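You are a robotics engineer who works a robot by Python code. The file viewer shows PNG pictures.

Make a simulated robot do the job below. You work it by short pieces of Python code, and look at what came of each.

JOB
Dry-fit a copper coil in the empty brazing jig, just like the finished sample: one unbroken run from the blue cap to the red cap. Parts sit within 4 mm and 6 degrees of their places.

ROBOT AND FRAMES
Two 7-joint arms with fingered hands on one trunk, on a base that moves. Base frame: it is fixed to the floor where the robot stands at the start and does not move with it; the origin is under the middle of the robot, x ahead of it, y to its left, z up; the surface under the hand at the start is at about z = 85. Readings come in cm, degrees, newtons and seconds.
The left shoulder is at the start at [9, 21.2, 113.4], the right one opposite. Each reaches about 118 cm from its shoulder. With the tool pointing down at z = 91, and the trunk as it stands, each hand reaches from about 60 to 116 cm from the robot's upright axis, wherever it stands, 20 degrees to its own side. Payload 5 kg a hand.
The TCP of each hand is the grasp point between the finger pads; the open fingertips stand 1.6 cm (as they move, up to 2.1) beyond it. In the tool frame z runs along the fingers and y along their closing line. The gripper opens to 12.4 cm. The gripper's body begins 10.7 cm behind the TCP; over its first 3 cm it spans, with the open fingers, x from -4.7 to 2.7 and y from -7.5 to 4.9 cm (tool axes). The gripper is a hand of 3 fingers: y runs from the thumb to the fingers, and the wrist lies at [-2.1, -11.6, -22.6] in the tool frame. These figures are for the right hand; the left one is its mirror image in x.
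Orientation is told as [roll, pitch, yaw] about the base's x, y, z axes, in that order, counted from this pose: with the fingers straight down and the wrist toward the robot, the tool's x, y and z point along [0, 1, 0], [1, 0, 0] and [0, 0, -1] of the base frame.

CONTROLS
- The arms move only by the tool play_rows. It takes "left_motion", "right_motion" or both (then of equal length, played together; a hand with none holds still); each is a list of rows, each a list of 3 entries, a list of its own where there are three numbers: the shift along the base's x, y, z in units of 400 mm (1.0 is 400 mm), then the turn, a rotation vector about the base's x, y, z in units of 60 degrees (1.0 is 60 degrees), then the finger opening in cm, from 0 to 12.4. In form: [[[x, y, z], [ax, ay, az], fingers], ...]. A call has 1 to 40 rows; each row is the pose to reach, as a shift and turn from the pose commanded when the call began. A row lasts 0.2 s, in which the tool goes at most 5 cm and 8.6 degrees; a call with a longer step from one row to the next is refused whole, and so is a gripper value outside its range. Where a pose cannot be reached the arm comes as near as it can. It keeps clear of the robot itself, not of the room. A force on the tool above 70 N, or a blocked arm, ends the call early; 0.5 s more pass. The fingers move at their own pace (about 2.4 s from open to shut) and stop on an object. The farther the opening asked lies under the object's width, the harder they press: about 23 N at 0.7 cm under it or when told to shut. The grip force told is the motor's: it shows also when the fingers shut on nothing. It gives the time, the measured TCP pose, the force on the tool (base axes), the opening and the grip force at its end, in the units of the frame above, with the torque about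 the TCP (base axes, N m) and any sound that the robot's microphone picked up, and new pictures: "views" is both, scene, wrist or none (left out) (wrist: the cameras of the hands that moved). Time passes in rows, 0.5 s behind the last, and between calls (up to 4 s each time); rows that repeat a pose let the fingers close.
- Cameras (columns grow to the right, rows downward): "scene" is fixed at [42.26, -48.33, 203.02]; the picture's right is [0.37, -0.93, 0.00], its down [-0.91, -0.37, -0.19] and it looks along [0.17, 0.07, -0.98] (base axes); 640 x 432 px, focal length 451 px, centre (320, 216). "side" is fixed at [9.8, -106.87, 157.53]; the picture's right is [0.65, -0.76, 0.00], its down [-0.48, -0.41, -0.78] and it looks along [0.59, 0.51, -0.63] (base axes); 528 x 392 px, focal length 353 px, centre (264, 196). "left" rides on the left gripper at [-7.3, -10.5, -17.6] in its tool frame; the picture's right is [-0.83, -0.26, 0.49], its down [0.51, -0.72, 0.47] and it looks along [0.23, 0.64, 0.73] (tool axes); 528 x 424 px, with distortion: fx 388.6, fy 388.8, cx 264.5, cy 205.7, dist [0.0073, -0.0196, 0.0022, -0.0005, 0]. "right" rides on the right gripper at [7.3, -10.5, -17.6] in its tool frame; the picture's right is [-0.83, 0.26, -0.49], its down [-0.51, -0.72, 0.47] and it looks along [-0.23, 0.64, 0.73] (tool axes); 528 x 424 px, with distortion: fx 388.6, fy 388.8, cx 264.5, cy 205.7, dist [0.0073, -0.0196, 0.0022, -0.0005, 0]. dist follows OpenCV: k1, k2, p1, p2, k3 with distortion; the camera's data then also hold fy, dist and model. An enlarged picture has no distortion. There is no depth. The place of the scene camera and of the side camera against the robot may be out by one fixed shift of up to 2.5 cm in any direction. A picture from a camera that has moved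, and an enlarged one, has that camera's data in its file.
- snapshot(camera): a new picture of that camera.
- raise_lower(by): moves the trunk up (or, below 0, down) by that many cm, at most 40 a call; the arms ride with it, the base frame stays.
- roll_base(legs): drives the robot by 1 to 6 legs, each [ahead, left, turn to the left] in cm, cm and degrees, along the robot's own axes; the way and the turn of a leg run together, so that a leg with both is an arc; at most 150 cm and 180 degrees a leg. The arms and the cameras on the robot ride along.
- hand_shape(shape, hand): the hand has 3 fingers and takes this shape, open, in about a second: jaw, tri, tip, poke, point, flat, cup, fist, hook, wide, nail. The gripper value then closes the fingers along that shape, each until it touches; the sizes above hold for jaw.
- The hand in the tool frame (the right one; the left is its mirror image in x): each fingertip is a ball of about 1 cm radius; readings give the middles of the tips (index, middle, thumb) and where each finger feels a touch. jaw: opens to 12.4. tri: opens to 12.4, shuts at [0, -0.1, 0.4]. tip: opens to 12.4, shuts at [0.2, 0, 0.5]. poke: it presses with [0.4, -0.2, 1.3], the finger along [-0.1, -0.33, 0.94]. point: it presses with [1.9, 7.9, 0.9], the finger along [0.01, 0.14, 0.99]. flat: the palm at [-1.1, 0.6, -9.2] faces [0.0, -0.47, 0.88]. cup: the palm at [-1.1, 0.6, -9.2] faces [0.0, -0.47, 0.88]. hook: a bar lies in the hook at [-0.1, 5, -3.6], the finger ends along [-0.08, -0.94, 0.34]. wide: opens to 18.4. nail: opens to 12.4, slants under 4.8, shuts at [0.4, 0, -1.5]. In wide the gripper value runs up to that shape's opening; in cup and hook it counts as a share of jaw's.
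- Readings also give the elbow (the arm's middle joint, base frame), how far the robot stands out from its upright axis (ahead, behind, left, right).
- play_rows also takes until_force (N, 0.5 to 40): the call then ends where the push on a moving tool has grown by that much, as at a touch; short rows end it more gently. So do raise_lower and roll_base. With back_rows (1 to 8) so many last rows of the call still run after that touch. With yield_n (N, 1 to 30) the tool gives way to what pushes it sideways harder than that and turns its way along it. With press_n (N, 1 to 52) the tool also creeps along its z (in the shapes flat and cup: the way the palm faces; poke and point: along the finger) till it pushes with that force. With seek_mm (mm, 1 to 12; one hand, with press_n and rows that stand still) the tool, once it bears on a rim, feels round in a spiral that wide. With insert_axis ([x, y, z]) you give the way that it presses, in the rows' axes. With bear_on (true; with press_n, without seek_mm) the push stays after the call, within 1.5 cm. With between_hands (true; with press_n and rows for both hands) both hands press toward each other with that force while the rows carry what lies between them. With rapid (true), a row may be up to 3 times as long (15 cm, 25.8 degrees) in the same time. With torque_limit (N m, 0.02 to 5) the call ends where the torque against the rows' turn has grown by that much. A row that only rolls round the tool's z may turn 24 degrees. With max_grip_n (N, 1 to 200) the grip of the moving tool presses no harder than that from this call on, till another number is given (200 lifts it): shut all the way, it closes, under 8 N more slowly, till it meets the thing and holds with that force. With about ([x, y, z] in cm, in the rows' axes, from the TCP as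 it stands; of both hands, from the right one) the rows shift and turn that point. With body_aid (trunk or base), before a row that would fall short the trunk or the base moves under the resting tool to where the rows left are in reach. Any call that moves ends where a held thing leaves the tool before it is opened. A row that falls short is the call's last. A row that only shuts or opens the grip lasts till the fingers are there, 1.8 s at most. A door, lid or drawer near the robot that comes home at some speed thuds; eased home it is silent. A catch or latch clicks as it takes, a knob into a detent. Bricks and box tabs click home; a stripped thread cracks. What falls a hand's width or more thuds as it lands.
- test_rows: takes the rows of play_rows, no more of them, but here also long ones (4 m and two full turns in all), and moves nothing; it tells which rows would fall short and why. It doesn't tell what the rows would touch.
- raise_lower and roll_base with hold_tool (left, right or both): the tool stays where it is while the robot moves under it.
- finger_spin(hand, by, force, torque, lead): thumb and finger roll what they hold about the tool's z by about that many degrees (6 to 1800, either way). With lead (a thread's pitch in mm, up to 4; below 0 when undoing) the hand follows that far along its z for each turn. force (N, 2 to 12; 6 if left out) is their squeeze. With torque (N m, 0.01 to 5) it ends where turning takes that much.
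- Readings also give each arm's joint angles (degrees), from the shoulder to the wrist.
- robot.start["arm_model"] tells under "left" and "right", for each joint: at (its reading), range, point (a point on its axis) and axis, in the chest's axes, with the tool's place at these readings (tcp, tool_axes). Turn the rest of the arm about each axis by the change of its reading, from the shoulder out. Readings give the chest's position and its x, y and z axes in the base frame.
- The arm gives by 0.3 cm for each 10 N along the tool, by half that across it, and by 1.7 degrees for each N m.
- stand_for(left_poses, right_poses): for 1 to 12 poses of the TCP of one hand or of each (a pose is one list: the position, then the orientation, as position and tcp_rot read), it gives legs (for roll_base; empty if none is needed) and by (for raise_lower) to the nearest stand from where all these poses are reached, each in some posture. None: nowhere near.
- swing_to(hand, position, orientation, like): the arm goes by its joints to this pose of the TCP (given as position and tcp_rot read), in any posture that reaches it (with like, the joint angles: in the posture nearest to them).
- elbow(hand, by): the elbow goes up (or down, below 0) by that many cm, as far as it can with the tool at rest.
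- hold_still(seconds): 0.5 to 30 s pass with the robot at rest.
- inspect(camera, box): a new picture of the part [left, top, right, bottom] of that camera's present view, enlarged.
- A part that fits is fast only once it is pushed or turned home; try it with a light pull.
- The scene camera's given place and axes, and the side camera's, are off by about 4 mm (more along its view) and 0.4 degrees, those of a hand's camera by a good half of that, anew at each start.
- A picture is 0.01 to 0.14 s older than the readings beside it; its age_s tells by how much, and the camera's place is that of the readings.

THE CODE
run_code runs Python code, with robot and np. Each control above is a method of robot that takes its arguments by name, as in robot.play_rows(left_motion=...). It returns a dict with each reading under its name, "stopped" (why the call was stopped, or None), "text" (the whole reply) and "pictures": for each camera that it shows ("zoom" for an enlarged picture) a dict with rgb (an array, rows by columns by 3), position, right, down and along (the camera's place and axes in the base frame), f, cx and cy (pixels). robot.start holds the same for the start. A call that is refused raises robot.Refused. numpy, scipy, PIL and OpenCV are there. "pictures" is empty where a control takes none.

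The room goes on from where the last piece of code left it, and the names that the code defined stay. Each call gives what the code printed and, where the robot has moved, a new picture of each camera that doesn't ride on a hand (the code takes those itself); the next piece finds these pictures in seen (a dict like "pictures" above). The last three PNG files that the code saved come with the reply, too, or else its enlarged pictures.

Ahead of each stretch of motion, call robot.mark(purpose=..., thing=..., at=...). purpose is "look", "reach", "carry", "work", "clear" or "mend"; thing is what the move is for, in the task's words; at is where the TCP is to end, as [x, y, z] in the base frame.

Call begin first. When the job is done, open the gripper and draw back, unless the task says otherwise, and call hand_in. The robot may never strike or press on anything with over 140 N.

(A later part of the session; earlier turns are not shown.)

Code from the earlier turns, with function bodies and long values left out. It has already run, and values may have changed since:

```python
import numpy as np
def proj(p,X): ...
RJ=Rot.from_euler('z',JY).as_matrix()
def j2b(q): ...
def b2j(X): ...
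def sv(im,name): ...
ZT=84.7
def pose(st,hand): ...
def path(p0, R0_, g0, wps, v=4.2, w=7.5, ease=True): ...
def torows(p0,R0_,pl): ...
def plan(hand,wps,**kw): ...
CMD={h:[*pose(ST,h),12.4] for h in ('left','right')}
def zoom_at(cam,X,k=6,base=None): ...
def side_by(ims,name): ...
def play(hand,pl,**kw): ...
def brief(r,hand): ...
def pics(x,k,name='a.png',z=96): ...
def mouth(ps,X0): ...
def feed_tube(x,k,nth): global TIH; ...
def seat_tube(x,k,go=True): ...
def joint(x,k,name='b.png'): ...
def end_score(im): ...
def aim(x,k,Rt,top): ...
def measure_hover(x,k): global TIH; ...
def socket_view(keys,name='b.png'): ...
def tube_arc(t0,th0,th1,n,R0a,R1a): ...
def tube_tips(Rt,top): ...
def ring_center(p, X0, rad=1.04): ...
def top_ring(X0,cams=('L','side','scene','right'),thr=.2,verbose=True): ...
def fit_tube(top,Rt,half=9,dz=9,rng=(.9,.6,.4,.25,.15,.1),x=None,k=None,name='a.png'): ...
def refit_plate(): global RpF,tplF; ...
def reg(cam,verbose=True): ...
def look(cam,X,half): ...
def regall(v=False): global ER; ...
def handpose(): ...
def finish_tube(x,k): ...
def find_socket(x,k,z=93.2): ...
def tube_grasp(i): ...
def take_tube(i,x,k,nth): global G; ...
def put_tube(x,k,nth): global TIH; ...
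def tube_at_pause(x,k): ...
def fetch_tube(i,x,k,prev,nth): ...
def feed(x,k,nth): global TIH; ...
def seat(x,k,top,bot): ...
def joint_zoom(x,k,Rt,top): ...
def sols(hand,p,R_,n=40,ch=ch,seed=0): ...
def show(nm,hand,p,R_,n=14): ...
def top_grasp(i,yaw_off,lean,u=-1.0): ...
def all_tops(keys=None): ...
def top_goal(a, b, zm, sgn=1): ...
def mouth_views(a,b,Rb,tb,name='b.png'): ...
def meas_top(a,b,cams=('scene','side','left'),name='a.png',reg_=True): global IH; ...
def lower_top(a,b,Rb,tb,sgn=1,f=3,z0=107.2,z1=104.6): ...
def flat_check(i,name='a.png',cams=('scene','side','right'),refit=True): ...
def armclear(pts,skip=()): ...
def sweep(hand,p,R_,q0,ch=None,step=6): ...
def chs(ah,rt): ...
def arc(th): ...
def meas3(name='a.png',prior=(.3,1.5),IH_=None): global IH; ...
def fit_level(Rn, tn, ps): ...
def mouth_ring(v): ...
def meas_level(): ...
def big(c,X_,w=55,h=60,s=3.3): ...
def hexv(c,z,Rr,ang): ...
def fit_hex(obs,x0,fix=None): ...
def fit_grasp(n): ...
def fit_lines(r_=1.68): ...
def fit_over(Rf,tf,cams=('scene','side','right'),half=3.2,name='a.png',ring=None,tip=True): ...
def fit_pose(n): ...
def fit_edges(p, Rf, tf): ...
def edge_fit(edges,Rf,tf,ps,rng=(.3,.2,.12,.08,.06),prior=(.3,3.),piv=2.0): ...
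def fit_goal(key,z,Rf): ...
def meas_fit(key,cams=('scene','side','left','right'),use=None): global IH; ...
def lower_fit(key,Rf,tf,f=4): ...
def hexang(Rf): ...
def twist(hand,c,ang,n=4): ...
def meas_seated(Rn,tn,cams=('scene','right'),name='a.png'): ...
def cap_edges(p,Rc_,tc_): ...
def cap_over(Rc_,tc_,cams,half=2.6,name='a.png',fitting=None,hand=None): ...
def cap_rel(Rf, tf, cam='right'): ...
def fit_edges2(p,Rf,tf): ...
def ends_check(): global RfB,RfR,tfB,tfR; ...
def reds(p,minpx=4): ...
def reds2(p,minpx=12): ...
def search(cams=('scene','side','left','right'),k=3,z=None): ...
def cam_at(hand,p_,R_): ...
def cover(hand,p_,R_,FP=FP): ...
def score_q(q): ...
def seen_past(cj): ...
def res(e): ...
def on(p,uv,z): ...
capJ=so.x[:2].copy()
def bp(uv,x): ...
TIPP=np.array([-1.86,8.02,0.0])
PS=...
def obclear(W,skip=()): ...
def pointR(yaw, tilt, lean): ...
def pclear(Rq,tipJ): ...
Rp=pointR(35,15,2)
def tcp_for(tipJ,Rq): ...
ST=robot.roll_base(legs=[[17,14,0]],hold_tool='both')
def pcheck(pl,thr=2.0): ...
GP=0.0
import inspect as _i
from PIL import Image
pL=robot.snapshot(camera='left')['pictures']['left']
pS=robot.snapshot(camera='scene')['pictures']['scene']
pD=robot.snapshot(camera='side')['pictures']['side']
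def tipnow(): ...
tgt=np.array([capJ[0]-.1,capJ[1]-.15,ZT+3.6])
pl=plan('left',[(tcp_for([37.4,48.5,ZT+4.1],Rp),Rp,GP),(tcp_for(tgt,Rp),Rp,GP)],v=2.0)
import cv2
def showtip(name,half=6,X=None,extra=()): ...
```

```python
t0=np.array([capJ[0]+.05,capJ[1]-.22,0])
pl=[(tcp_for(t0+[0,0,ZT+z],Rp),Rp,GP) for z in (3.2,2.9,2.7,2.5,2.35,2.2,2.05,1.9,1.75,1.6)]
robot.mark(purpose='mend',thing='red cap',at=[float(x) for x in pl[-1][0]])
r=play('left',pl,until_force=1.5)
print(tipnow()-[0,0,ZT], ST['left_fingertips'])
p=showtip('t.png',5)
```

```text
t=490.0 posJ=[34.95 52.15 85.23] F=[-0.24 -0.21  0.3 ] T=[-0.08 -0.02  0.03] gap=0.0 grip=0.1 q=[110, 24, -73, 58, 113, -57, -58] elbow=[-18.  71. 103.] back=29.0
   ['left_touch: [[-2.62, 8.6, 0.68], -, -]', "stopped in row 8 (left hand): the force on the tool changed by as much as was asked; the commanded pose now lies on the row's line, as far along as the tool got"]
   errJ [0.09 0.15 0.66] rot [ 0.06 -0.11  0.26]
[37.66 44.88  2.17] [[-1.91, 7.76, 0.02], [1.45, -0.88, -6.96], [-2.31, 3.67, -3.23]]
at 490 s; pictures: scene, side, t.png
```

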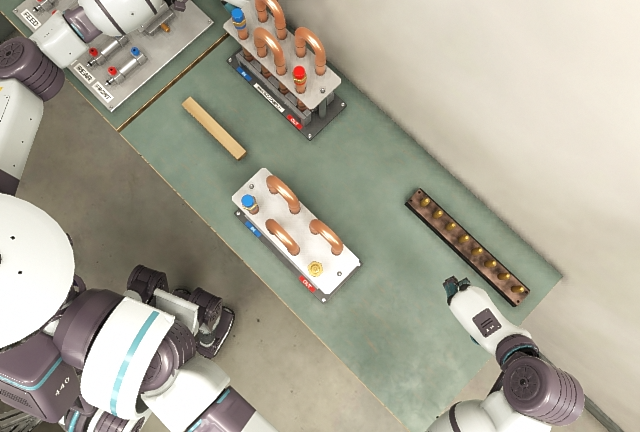

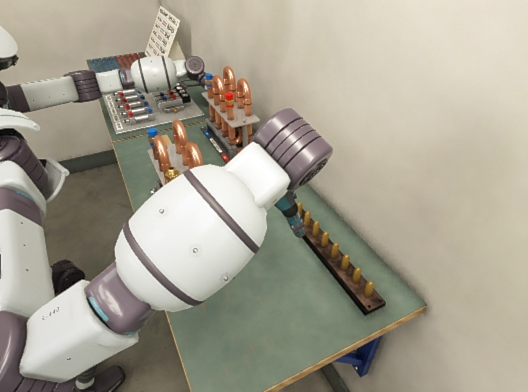

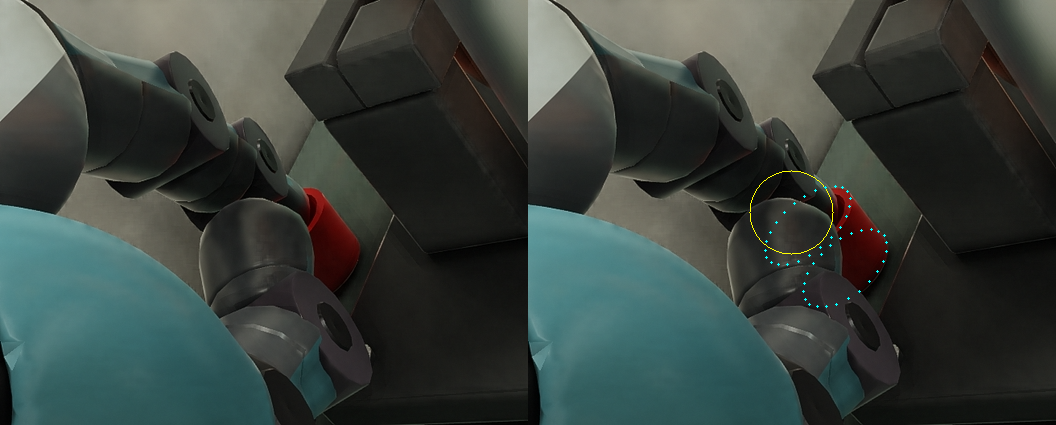

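```python
t,R_=pose(ST,'left')
tc=b2j(t+R_@np.array([-2.62,8.6,0.68])); print(tc-[0,0,ZT], tc[:2]-capJ, np.linalg.norm(tc[:2]-capJ))
print((RJ.T@R_).round(2))
p=look('left',j2b([capJ[0],capJ[1],ZT+1.3]),2.2)
im=p['rgb'].copy(); u,v=proj(p,j2b(tc))[0]; cv2.circle(im,(int(u),int(v)),4,(0,255,0),1)
g=(np.clip((p['rgb']/255.)**.55,0,1)*255).astype(np.uint8)
side_by([g,im],'t.png')
```

```text
[37.66 43.68  1.72] [-0.01 -1.08] 1.0832647036762786
[[ 0.82  0.55  0.18]
 [ 0.58 -0.79 -0.19]
 [ 0.04  0.26 -0.97]]
at 490 s; pictures: t.png
```

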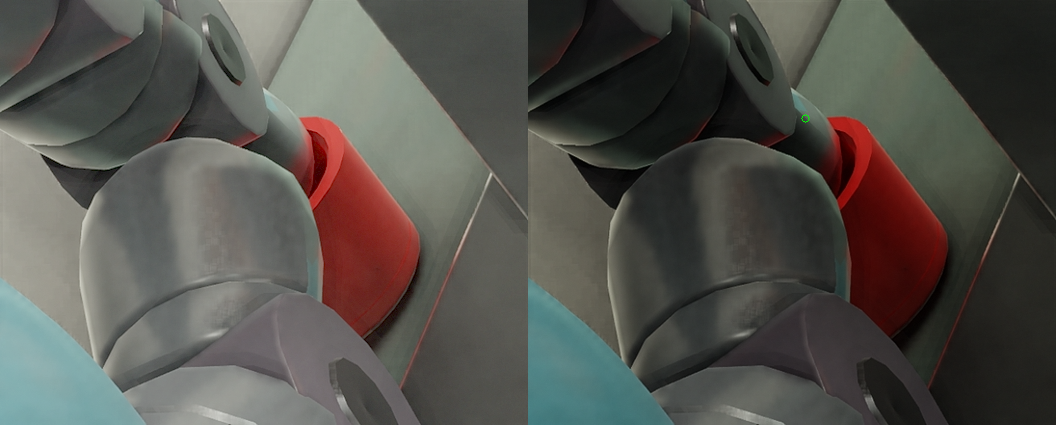

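```python
tc0=b2j(CMD['left'][0]+CMD['left'][1]@TIPP); print(tc0-[0,0,ZT])
zc=tc0[2]
wp=[[37.7,tc0[1]+.5,zc-.08],[37.55,51.9,zc-.08]]
pl=plan('left',[(tcp_for(w,Rp),Rp,GP) for w in wp],v=.6)
pcheck(pl)
robot.mark(purpose='mend',thing='red cap',at=[float(x) for x in pl[-1][0]])
r=play('left',pl,until_force=5)
print(tipnow()-[0,0,ZT], ST['left_fingertips'])
capJ=tipnow()[:2]
p=showtip('t.png',7)
```

```text
[37.73 44.54  2.26]
 rows 14 {'wall': (1.4, 'row0', 8), 'sbase': (1.2, 'row0', 13), 'srail': (1.2, 'row0', 11)} margin 46 [107.  23. -62.  49. 109. -66. -65.] [-18.  70. 102.]
 t=493.5 posJ=[34.67 59.44 85.41] F=[0.17 0.62 0.3 ] T=[ 0.   -0.01 -0.02] gap=0.0 grip=0.0 q=[110, 24, -69, 49, 115, -64, -66] elbow=[-18.  71. 103.] back=29.0
   ['left_touch: [[-1.99, 8.05, 0.2], -, -]']
   errJ [-0.02  0.08  0.26] rot [-0.13 -0.01 -0.19]
[37.33 52.15  2.37] [[-1.91, 7.76, 0.02], [1.45, -0.88, -6.96], [-2.31, 3.67, -3.23]]
at 494 s; pictures: scene, side, t.png
```

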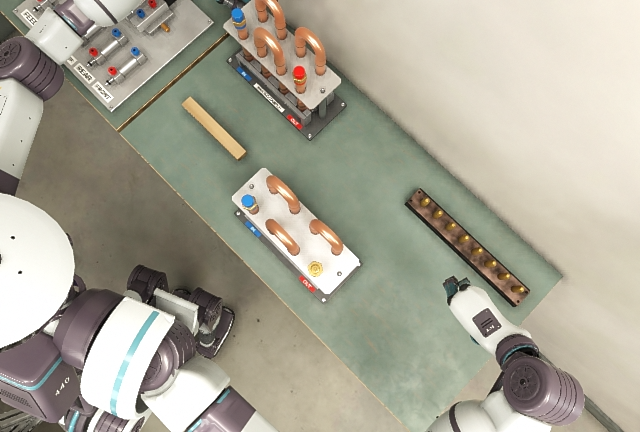

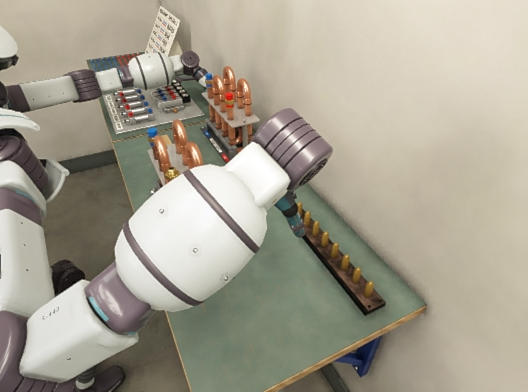

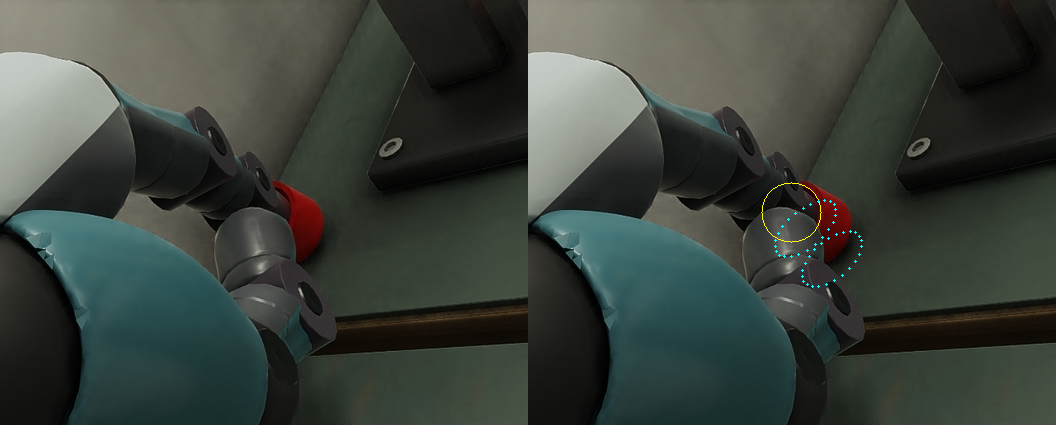

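```python
p=look('left',j2b([37.4,51.6,ZT+1.5]),2.6)
g=(np.clip((p['rgb']/255.)**.55,0,1)*255).astype(np.uint8)
def capdraw(p,im,c,ax,col=(0,255,255)):
    ax=np.array(ax,float); ax/=np.linalg.norm(ax); e1=np.cross(ax,[.3,.5,.81]); e1/=np.linalg.norm(e1); e2=np.cross(ax,e1)
    a=np.linspace(0,2*np.pi,36,endpoint=False)
    for z in (-.8,.8):
        P=np.array(c)+z*ax+1.25*(np.outer(np.cos(a),e1)+np.outer(np.sin(a),e2))
        for uu,vv in proj(p,j2b(P)): cv2.circle(im,(int(uu),int(vv)),1,col,-1)
im=g.copy()
th=np.radians(30); capdraw(p,im,[37.5,51.45,ZT+1.25*np.sin(th)+.8*np.cos(th)],[0,np.sin(th),np.cos(th)])
side_by([g,im],'t.png'); print(b2j(p['position']))
ps=look('scene',j2b([37.4,51.6,ZT+1.5]),8)
if ps is not None: sv(ps['rgb'],'u.png')
```

```text
[19.99 67.22 99.34]
at 494 s; pictures: t.png, u.png
```

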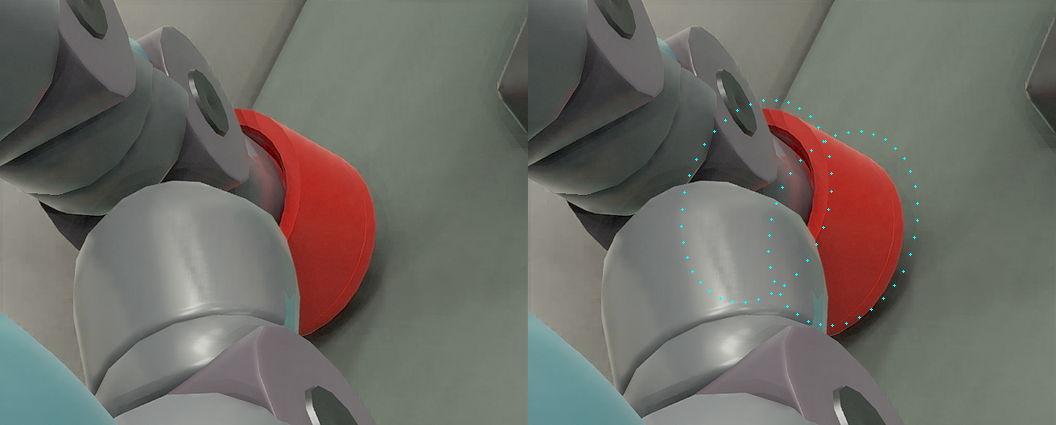

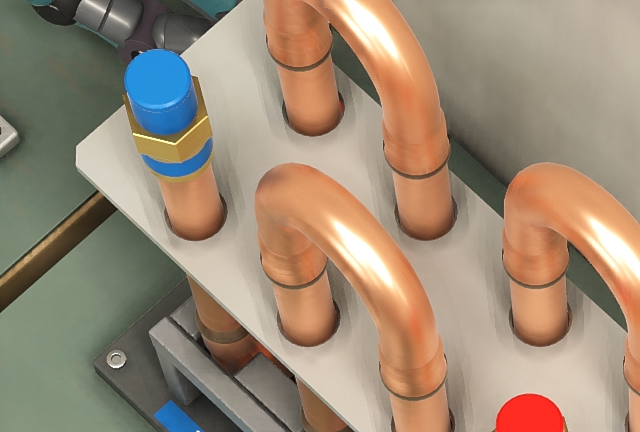

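```python
tc0=b2j(CMD['left'][0]+CMD['left'][1]@TIPP); print(tc0-[0,0,ZT]); zc=tc0[2]
wp=[[36.6,52.3,zc-.1],[28,52.3,zc-.1]]
pl=plan('left',[(tcp_for(w,Rp),Rp,GP) for w in wp],v=.7)
pcheck(pl)
robot.mark(purpose='mend',thing='red cap',at=[float(x) for x in pl[-1][0]])
r=play('left',pl,until_force=5)
print(tipnow()-[0,0,ZT], ST['left_fingertips'])
capJ=tipnow()[:2]
p=showtip('t.png',7)
```

```text
[37.55 51.9   2.18]
 rows 16 {'wall': (1.8, 'row0', 8), 'table': (2.0, 'row15', 13), 'valves': (-1.7, 'row15', 16), 'kitplate': (1.7, 'row9', 14)} margin 47 [101.  36. -61.  73. 107. -63. -55.] [-27.  77.  99.]
 t=498.0 posJ=[25.18 59.78 85.08] F=[ 0.81  0.13 -0.8 ] T=[-0.04 -0.02  0.  ] gap=11.92 grip=0.1 q=[106, 38, -70, 73, 114, -59, -57] elbow=[-27.  78. 102.] back=29.0
   ['left_touch: [[-1.95, 7.82, -0.03], -, -]']
   errJ [0.05 0.03 0.03] rot [ 0.06 -0.11 -0.04]
[27.82 52.54  1.97] [[-1.92, 7.69, 0.05], [1.45, -0.88, -6.96], [-2.31, 3.67, -3.23]]
at 498 s; pictures: scene, side, t.png
```

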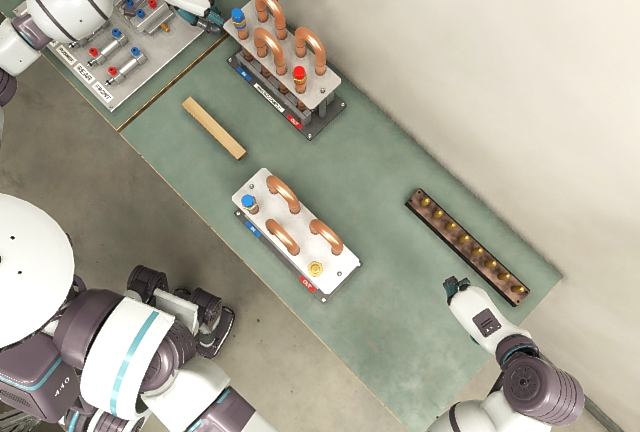

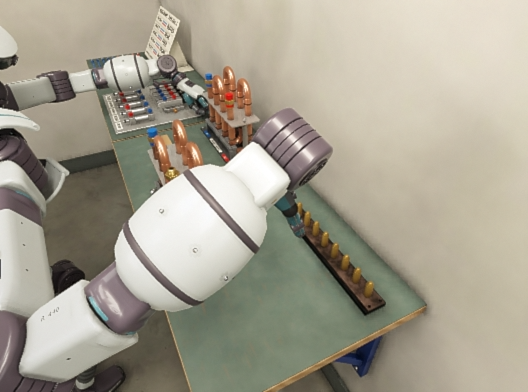

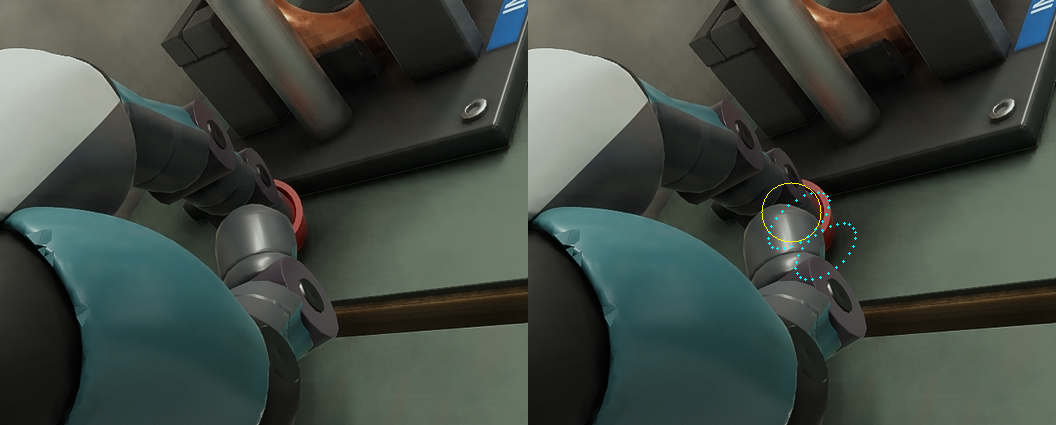

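```python
ps=look('scene',j2b([22,60,ZT+4]),13); sv(ps['rgb'],'u.png')
pd_=look('side',j2b([22,62,ZT+6]),14); sv(pd_['rgb'],'v.png')
p=look('left',j2b([28.2,52.4,ZT+1.5]),2.6)
g=(np.clip((p['rgb']/255.)**.7,0,1)*255).astype(np.uint8); im=g.copy()
th=np.radians(35); ax=np.array([-np.sin(th)*.95,np.sin(th)*.3,np.cos(th)]); cc=tipnow()-ax*.85; cc[2]=ZT+1.25*np.sin(th)+.8*np.cos(th); capdraw(p,im,cc,ax)
side_by([g,im],'t.png')
for X,Y in [(28,52.3),(25,52.3),(22,52.3),(19,52.2),(17,50),(14,46)]:
    print(X,Y,[ (yaw,pclear(pointR(yaw,15,2),np.array([X,Y,ZT+2.05]))[0]) for yaw in (35,50,65,80,95)])
```

```text
28 52.3 [(35, (-1.8, 'valves', 16)), (50, (-0.5, 'valves', 16)), (65, (2.0, 'sbase', 0)), (80, (2.0, 'sbase', 0)), (95, (1.4, 'sbase', 13))]
25 52.3 [(35, (-1.8, 'valves', 16)), (50, (-0.5, 'valves', 16)), (65, (2.0, 'sbase', 0)), (80, (2.0, 'sbase', 0)), (95, (2.0, 'sbase', 0))]
22 52.3 [(35, (-1.8, 'valves', 16)), (50, (-0.5, 'valves', 16)), (65, (2.0, 'sbase', 0)), (80, (2.0, 'sbase', 0)), (95, (2.0, 'sbase', 0))]
19 52.2 [(35, (-1.8, 'valves', 16)), (50, (-0.4, 'valves', 16)), (65, (1.7, 'cyl', 16)), (80, (2.0, 'table', 12)), (95, (2.0, 'table', 12))]
17 50 [(35, (-0.4, 'valves', 16)), (50, (1.1, 'cyl', 16)), (65, (2.0, 'table', 12)), (80, (2.0, 'table', 12)), (95, (0.7, 'riser', 15))]
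14 46 [(35, (2.0, 'table', 12)), (50, (1.4, 'riser', 13)), (65, (-0.0, 'riser', 13)), (80, (-0.2, 'riser', 13)), (95, (-0.2, 'riser', 13))]
at 498 s; pictures: u.png, v.png, t.png
```

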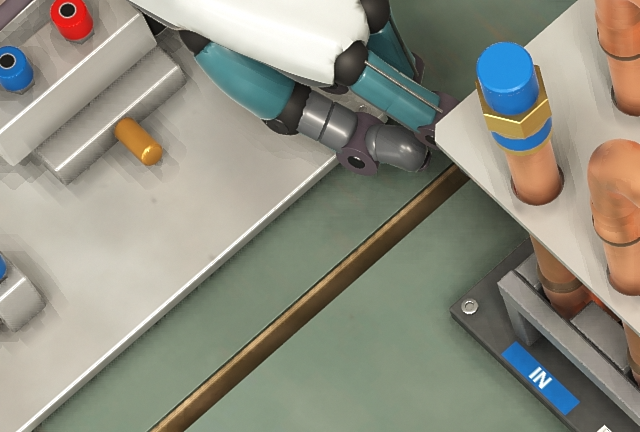

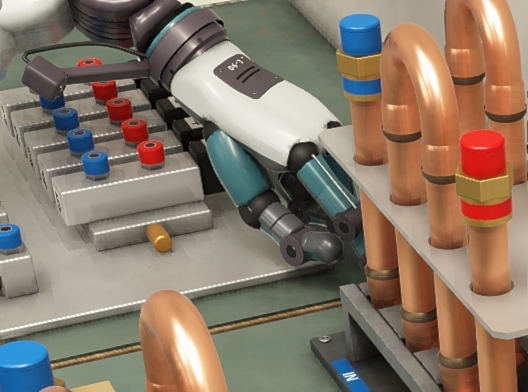

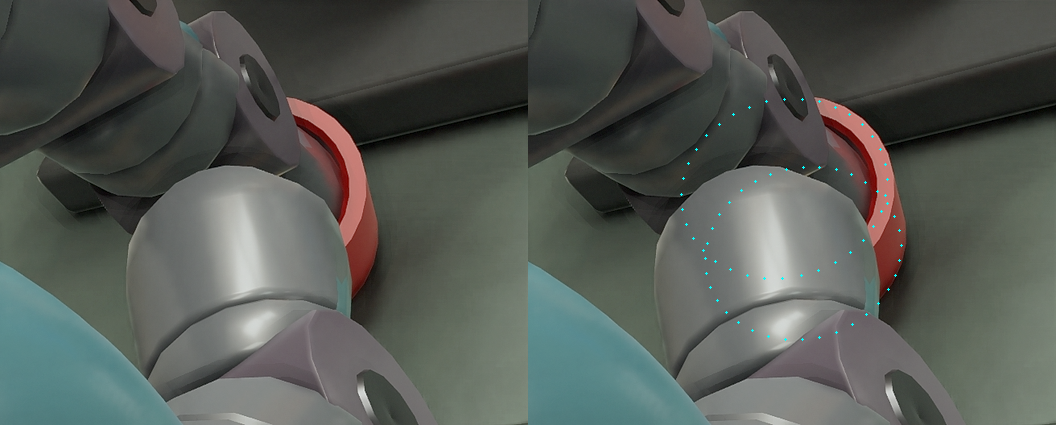

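```python
TIPP=np.array([-1.92,7.74,0.02])
tc0=b2j(CMD['left'][0]+CMD['left'][1]@TIPP); print(tc0-[0,0,ZT]); zc=tc0[2]
def tippath(wps,v=.7,w=4,ease=True):
    # waypoints (tipJ,R): path of the fingertip, turned into TCP rows
    p0,R0_,g0=CMD['left']; q=path(p0+R0_@TIPP,R0_,g0,[(j2b(a),b,GP) for a,b in wps],v=v,w=w,ease=ease)
    return [(p_-Rq@TIPP,Rq,g) for p_,Rq,g in q]
Rp2=pointR(68,14,2)
wp=[([26,52.5,zc],pointR(55,15,2)),([21,52.3,zc],Rp2),([18.3,50.6,zc],Rp2),([15.5,50.3,zc],Rp2)]
pl=tippath(wp,v=.8,w=5)
pcheck(pl)
print([round(float(pclear(Rq,b2j(p_+Rq@TIPP))[0][0]),1) for p_,Rq,g in pl])
print(robot.test_rows(left_motion=torows(*CMD['left'][:2],pl))['text'][:600])
```

```text
[27.8  52.48  1.99]
 rows 20 {'table': (2.0, 'row4', 13), 'kitplate': (1.8, 'row0', 14), 'valves': (-1.7, 'row1', 16), 'sbase': (1.2, 'row13', 0)} margin 25 [101.  59. -74. 119.  62. -43.  19.] [-44.  85. 103.]
[-1.7, -1.7, -1.2, -0.5, 0.2, 0.8, 1.2, 1.6, 2.0, 2.0, 2.0, 1.7, 1.4, 1.2, 1.3, 1.7, 2.1, 2.1, 2.1, 2.1]
every row is in reach
left fingertips at the last pose, as now bent (base frame): [[88.7, 1.4, 87.0], [83.8, 10.7, 91.7], [85.0, 4.3, 89.1]]
at 498 s; pictures: scene, side
```

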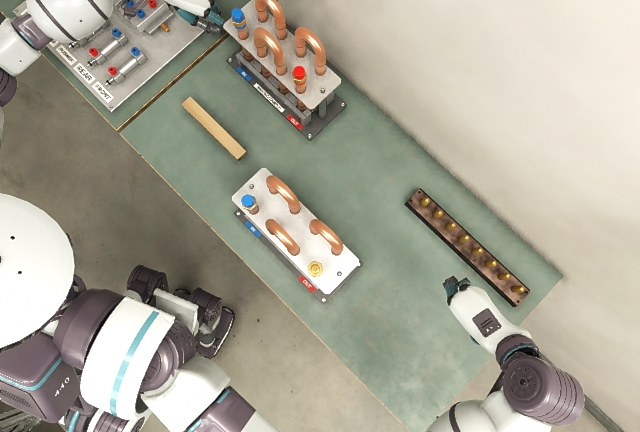

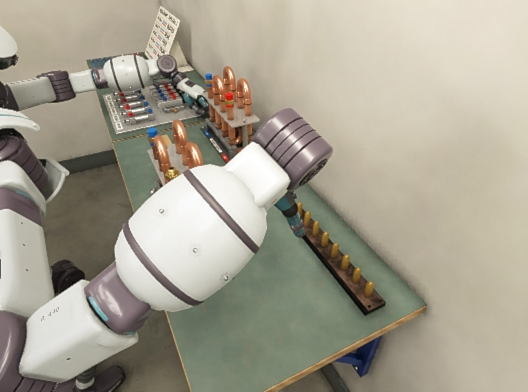

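```python
wp=[([26,52.5,zc],pointR(50,15,2)),([20,52.4,zc],pointR(62,14,2)),([17.5,50.9,zc],pointR(62,14,2)),([15,50.6,zc],pointR(62,14,2))]
Rp2=wp[-1][1]
pl=tippath(wp,v=.75,w=3.5)
pcheck(pl)
print([round(float(pclear(Rq,b2j(p_+Rq@TIPP))[0][0]),1) for p_,Rq,g in pl])
assert pclear(Rp2,np.array([15,50.6,zc]))[0][0]>1.5
robot.mark(purpose='mend',thing='red cap',at=[float(x) for x in pl[-1][0]])
r=play('left',pl,until_force=5)
print(tipnow()-[0,0,ZT], ST['left_fingertips'])
capJ=tipnow()[:2]
p=showtip('t.png',6)
ims=[look(c,j2b(tipnow()),4) for c in ('scene','side')]
side_by([q['rgb'] for q in ims if q is not None],'u.png')
```

```text
rows 22 {'table': (2.0, 'row4', 13), 'kitplate': (1.8, 'row0', 14), 'valves': (-1.7, 'row1', 16), 'cyl': (1.3, 'row12', 16), 'sbase': (1.8, 'row14', 0)} margin 28 [101.  60. -73. 116.  73. -42.   5.] [-44.  85. 103.]
[-1.7, -1.7, -1.6, -1.2, -0.7, -0.4, -0.1, 0.2, 0.5, 0.7, 1.0, 1.3, 1.3, 1.3, 1.6, 1.8, 2.0, 2.1, 2.1, 2.1, 2.1, 2.1]
 t=505.3 posJ=[ 9.3  55.89 85.22] F=[0.62 0.59 0.7 ] T=[ 0.01  0.02 -0.03] gap=0.04 grip=0.0 q=[108, 60, -81, 116, 74, -38, 6] elbow=[-44.  86. 106.] back=29.1
   ['left_touch: [[-1.92, 7.92, -0.12], -, -]']
   errJ [0.01 0.01 0.04] rot [ 0.07 -0.16 -0.28]
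[15.12 50.57  2.13] [[-1.86, 7.89, -0.04], [1.45, -0.88, -6.96], [-2.31, 3.67, -3.23]]
at 505 s; pictures: scene, side, t.png, u.png
```

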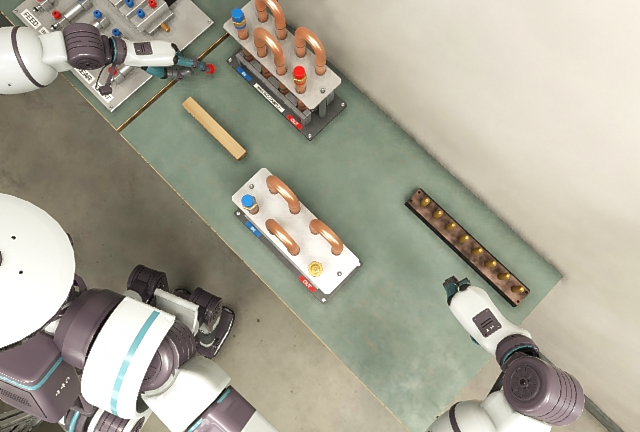

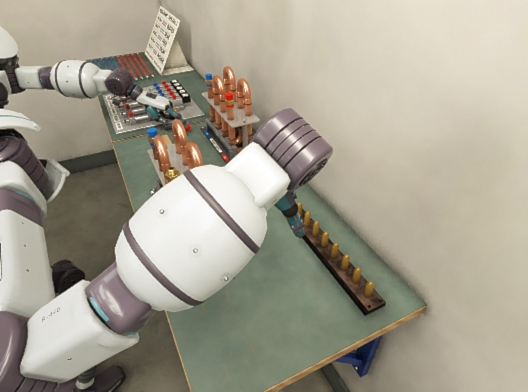

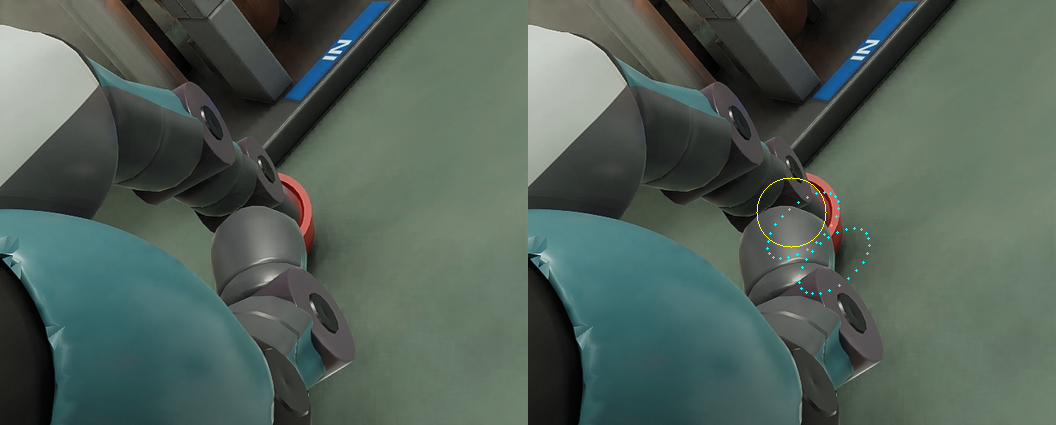

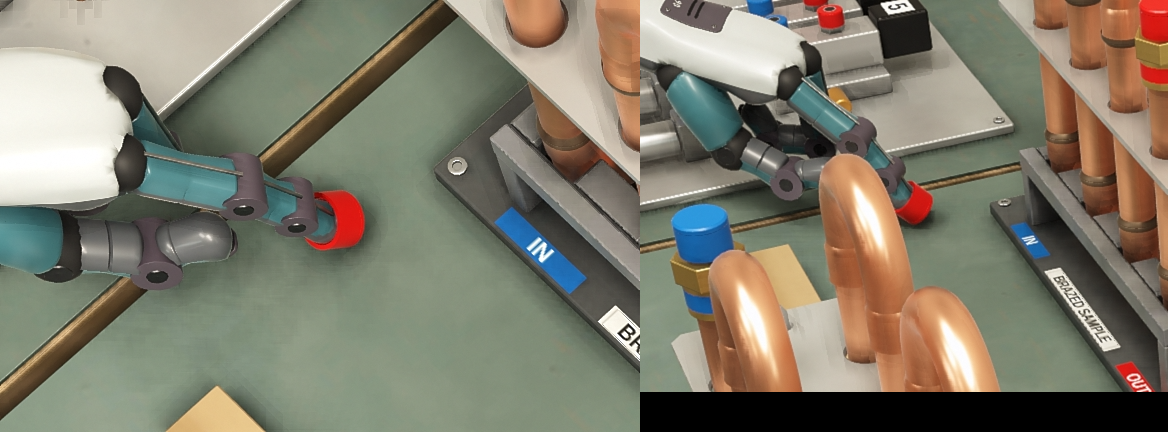

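```python
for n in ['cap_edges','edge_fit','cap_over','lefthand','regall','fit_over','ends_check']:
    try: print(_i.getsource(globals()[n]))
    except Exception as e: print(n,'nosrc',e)
VW=[(c,look(c,j2b(tipnow()),2.6)) for c in ('scene','side','left')]
def crop(p,X,half,out=420):
    u,v=proj(p,X)[0]; d=(X-p['position'])@p['along']; h=half*p['f']/d; s=out/(2*h)
    M=np.array([[s,0,-(u-h)*s],[0,s,-(v-h)*s]]); return cv2.warpAffine(p['rgb'],M,(out,out),flags=cv2.INTER_CUBIC),M
side_by([crop(p,j2b(tipnow()),2.6)[0] for c,p in VW],'t.png')
```

```text
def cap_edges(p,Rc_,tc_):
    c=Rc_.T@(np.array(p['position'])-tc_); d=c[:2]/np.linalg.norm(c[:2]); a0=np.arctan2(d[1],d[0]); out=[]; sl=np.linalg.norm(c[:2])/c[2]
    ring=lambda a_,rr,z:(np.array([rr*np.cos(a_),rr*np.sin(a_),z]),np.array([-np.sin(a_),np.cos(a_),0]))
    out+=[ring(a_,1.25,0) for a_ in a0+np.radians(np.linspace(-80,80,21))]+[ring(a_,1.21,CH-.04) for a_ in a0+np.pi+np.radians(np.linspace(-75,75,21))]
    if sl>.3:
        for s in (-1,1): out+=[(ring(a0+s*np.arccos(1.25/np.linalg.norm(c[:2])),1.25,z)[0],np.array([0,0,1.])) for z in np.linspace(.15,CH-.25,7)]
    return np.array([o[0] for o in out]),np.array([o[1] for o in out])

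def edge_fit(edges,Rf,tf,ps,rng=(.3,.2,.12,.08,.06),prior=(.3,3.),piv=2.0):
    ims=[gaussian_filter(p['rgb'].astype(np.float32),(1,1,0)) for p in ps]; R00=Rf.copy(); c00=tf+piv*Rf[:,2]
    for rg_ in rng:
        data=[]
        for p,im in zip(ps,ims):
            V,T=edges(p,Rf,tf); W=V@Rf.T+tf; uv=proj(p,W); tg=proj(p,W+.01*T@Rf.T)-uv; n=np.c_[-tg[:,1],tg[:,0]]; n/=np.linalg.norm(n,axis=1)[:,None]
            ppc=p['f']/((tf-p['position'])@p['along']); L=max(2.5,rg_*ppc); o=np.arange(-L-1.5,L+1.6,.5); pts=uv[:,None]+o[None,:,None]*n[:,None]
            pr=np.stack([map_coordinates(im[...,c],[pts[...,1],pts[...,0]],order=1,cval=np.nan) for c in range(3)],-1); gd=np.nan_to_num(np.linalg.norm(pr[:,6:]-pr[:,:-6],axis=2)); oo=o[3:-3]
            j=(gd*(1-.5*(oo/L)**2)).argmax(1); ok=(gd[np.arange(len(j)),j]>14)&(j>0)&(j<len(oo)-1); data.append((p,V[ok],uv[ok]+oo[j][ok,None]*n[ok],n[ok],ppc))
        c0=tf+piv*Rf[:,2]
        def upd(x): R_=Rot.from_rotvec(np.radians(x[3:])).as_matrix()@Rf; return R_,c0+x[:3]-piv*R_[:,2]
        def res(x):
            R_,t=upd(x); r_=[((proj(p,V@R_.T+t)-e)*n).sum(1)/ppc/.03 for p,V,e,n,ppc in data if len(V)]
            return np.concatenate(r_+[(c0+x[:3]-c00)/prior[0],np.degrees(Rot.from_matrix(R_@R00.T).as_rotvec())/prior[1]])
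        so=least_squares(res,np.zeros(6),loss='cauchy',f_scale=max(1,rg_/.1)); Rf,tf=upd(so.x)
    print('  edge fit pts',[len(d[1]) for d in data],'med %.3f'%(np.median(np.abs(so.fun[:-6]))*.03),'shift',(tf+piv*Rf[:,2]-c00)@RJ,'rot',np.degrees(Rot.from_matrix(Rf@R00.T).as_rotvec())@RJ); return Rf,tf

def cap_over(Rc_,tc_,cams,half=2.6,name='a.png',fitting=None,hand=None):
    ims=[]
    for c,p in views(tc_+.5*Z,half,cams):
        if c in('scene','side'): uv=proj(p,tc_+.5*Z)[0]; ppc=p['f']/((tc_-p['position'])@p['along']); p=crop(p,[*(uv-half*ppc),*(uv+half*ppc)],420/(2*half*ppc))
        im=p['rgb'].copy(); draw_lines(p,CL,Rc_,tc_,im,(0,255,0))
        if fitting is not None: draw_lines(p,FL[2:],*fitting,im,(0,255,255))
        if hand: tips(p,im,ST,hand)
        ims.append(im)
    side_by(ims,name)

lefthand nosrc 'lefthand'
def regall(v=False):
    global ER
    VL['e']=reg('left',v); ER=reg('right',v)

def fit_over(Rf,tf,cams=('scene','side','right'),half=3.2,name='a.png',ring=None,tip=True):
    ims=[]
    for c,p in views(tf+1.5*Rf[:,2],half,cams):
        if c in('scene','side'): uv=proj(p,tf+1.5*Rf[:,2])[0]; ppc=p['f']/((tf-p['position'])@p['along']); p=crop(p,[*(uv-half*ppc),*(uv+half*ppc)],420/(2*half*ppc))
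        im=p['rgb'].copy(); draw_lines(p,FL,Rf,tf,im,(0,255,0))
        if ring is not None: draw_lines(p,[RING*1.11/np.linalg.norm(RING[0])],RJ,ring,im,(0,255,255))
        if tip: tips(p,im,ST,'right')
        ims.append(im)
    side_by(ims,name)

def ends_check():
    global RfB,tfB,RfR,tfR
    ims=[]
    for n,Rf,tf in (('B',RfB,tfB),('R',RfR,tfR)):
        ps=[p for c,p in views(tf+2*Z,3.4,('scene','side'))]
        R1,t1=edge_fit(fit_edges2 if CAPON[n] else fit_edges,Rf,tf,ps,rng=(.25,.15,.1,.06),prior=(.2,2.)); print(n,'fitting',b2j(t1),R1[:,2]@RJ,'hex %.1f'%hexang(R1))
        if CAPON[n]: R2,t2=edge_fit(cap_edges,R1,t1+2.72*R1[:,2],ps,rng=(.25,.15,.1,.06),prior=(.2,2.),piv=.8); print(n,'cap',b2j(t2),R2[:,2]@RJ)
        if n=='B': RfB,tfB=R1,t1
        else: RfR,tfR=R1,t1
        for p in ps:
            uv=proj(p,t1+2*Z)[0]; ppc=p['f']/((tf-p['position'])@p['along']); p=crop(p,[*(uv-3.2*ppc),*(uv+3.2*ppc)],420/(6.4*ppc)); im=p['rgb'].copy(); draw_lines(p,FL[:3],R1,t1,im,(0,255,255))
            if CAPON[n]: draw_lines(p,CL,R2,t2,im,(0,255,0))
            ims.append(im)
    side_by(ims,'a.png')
at 505 s; pictures: t.png
```

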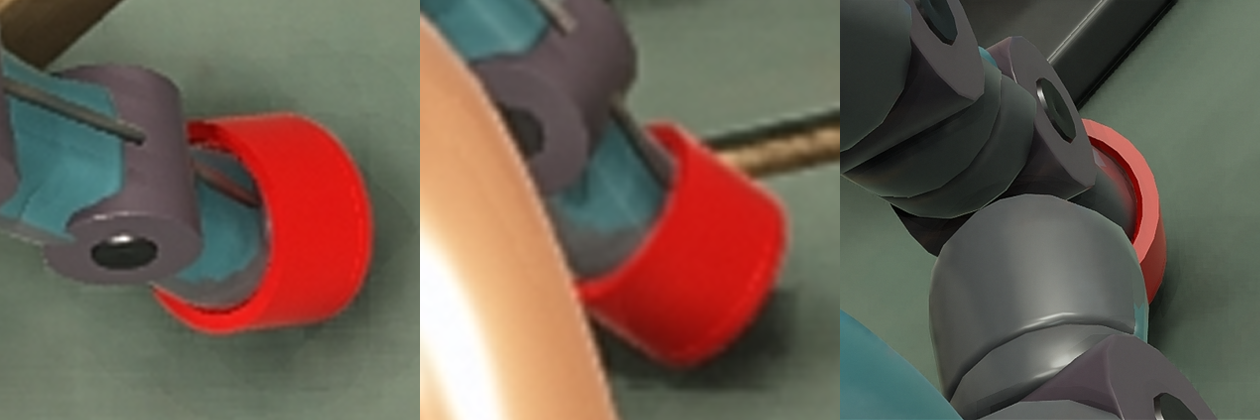

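```python
from scipy.optimize import least_squares
def redmask(im):
    f=im.astype(float); return (f[...,0]>1.45*f[...,1]+8)&(f[...,0]>1.45*f[...,2]+8)&(np.abs(f[...,1]-f[...,2])<.22*f[...,0])&(f[...,0]>45)
def cappts(c,ax,n=48):
    ax=np.array(ax,float); ax/=np.linalg.norm(ax); e1=np.cross(ax,[.3,.5,.81]); e1/=np.linalg.norm(e1); e2=np.cross(ax,e1); a=np.linspace(0,2*np.pi,n,endpoint=False); ring=np.outer(np.cos(a),e1)+np.outer(np.sin(a),e2)
    return np.vstack([c+.8*ax+1.25*ring,c-.72*ax+1.25*ring,c-.8*ax+1.17*ring])
def axof(th,ph): th,ph=np.radians([th,ph]); return np.array([np.sin(th)*np.cos(ph),np.sin(th)*np.sin(ph),np.cos(th)])
def restz(th): t=np.radians(th); return ZT+1.23*abs(np.sin(t))+.78*abs(np.cos(t))
def capfit(VW,c0,th,ph,onbench=True,name='t.png',fixth=False,half=2.4):
    # th: angle of the mouth from straight up; ph: its azimuth in the jig frame
    data=[]
    for cam,p in VW:
        if p is None: continue
        im=p['rgb']; m=redmask(cv2.GaussianBlur(im,(0,0),.7)); uv=proj(p,j2b(c0))[0]; ppc=p['f']/((j2b(c0)-p['position'])@p['along'])
        yy,xx=np.mgrid[:m.shape[0],:m.shape[1]]; m&=np.hypot(xx-uv[0],yy-uv[1])<2.4*ppc
        m=cv2.morphologyEx(m.astype(np.uint8),cv2.MORPH_OPEN,np.ones((2,2),np.uint8))
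        if m.sum()<20: continue
        cs=np.vstack([c_[:,0] for c_ in cv2.findContours(m,cv2.RETR_EXTERNAL,cv2.CHAIN_APPROX_NONE)[0]]); hull=cv2.convexHull(cs)
        f=cv2.GaussianBlur(im,(0,0),1).astype(float); cen=hull[:,0].mean(0); keep=[]
        for q in cs:
            if cv2.pointPolygonTest(hull,(float(q[0]),float(q[1])),True)>1.2: continue
            d=(q-cen)/np.linalg.norm(q-cen); o=np.round(q+d*max(4,.12*ppc)).astype(int)
            if not(0<=o[0]<m.shape[1] and 0<=o[1]<m.shape[0]): continue
            col=f[o[1],o[0]]
            if col[1]>=col[0]-1 and col[1]>col[2]+2: keep.append(q+d*.4)
        if len(keep)>5: data.append((cam,p,np.array(keep)[np.linspace(0,len(keep)-1,min(60,len(keep))).astype(int)],ppc))
    def un(x): return np.array([x[0],x[1],restz(x[2]) if onbench else x[4]]),axof(x[2],x[3])
    def res(x):
        c,ax=un(x); out=[]
        for i,(cam,p,K,ppc) in enumerate(data):
            hull=cv2.convexHull(proj(p,j2b(cappts(c,ax))).astype(np.float32)); s=x[5+2*i:7+2*i]
            out+=[cv2.pointPolygonTest(hull,(float(k[0]+s[0]*ppc),float(k[1]+s[1]*ppc)),True)/ppc/.04 for k in K]; out+=list(s/.06*2)
        return np.array(out+[(x[2]-th)/(.01 if fixth else 30),(x[3]-ph)/40,(x[4]-c0[2])/2])
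    x0=np.r_[c0[0],c0[1],th,ph,c0[2],np.zeros(2*len(data))]
    def jac(x):
        st=np.r_[.01,.01,.3,.3,.01,np.full(2*len(data),.01)]; return np.array([(res(x+np.eye(len(x))[i]*st[i])-res(x-np.eye(len(x))[i]*st[i]))/(2*st[i]) for i in range(len(x))]).T
    so=least_squares(res,x0,jac=jac,loss='soft_l1'); c,ax=un(so.x)
    print('cap centre',c-[0,0,ZT],'tilt %.1f az %.1f'%tuple(so.x[2:4]),'shifts',so.x[5:].round(2),[(d[0],len(d[2])) for d in data],'rms %.3f'%(np.sqrt(np.mean(so.fun**2))*.04))
    ims=[]
    for cam,p in VW:
        if p is None: continue
        uv=proj(p,j2b(c))[0]; ppc=p['f']/((j2b(c)-p['position'])@p['along']); s=420/(2*half*ppc); M=np.array([[s,0,-(uv[0]-half*ppc)*s],[0,s,-(uv[1]-half*ppc)*s]]); im=cv2.warpAffine(p['rgb'],M,(420,420),flags=cv2.INTER_CUBIC)
        for q in proj(p,j2b(cappts(c,ax)[:96])): cv2.circle(im,tuple(int(v) for v in M@[*q,1]),1,(0,255,255),-1)
        for d in data:
            if d[0]==cam:
                for q in d[2]: cv2.circle(im,tuple(int(v) for v in M@[*q,1]),1,(255,255,0),-1)
        ims.append(im)
    side_by(ims,name); return c,so.x[2],so.x[3]
# my quick crop above replaced an older helper of that name: restore its behaviour
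crop_at=crop
def crop(p,box,s):
    x0,y0,x1,y1=box; W,H=int(round((x1-x0)*s)),int(round((y1-y0)*s)); M=np.array([[s,0,-x0*s],[0,s,-y0*s]])
    q=dict(p); q['rgb']=cv2.warpAffine(p['rgb'],M,(W,H),flags=cv2.INTER_CUBIC); q['f']=p['f']*s; q['cx']=(p['cx']-x0)*s; q['cy']=(p['cy']-y0)*s
    if 'fy' in q: q['fy']=p['fy']*s
    return q
cC,thC,phC=capfit(VW,np.array([15.8,50.6,ZT+1.45]),50,180)
print(tipnow()-[0,0,ZT])
```

```text
cap centre [15.63 50.48  1.4 ] tilt 41.4 az 182.7 shifts [-0.01 -0.12  0.    0.02  0.04  0.  ] [('scene', 60), ('side', 60), ('left', 60)] rms 0.030
[15.12 50.57  2.13]
at 505 s; pictures: t.png
```

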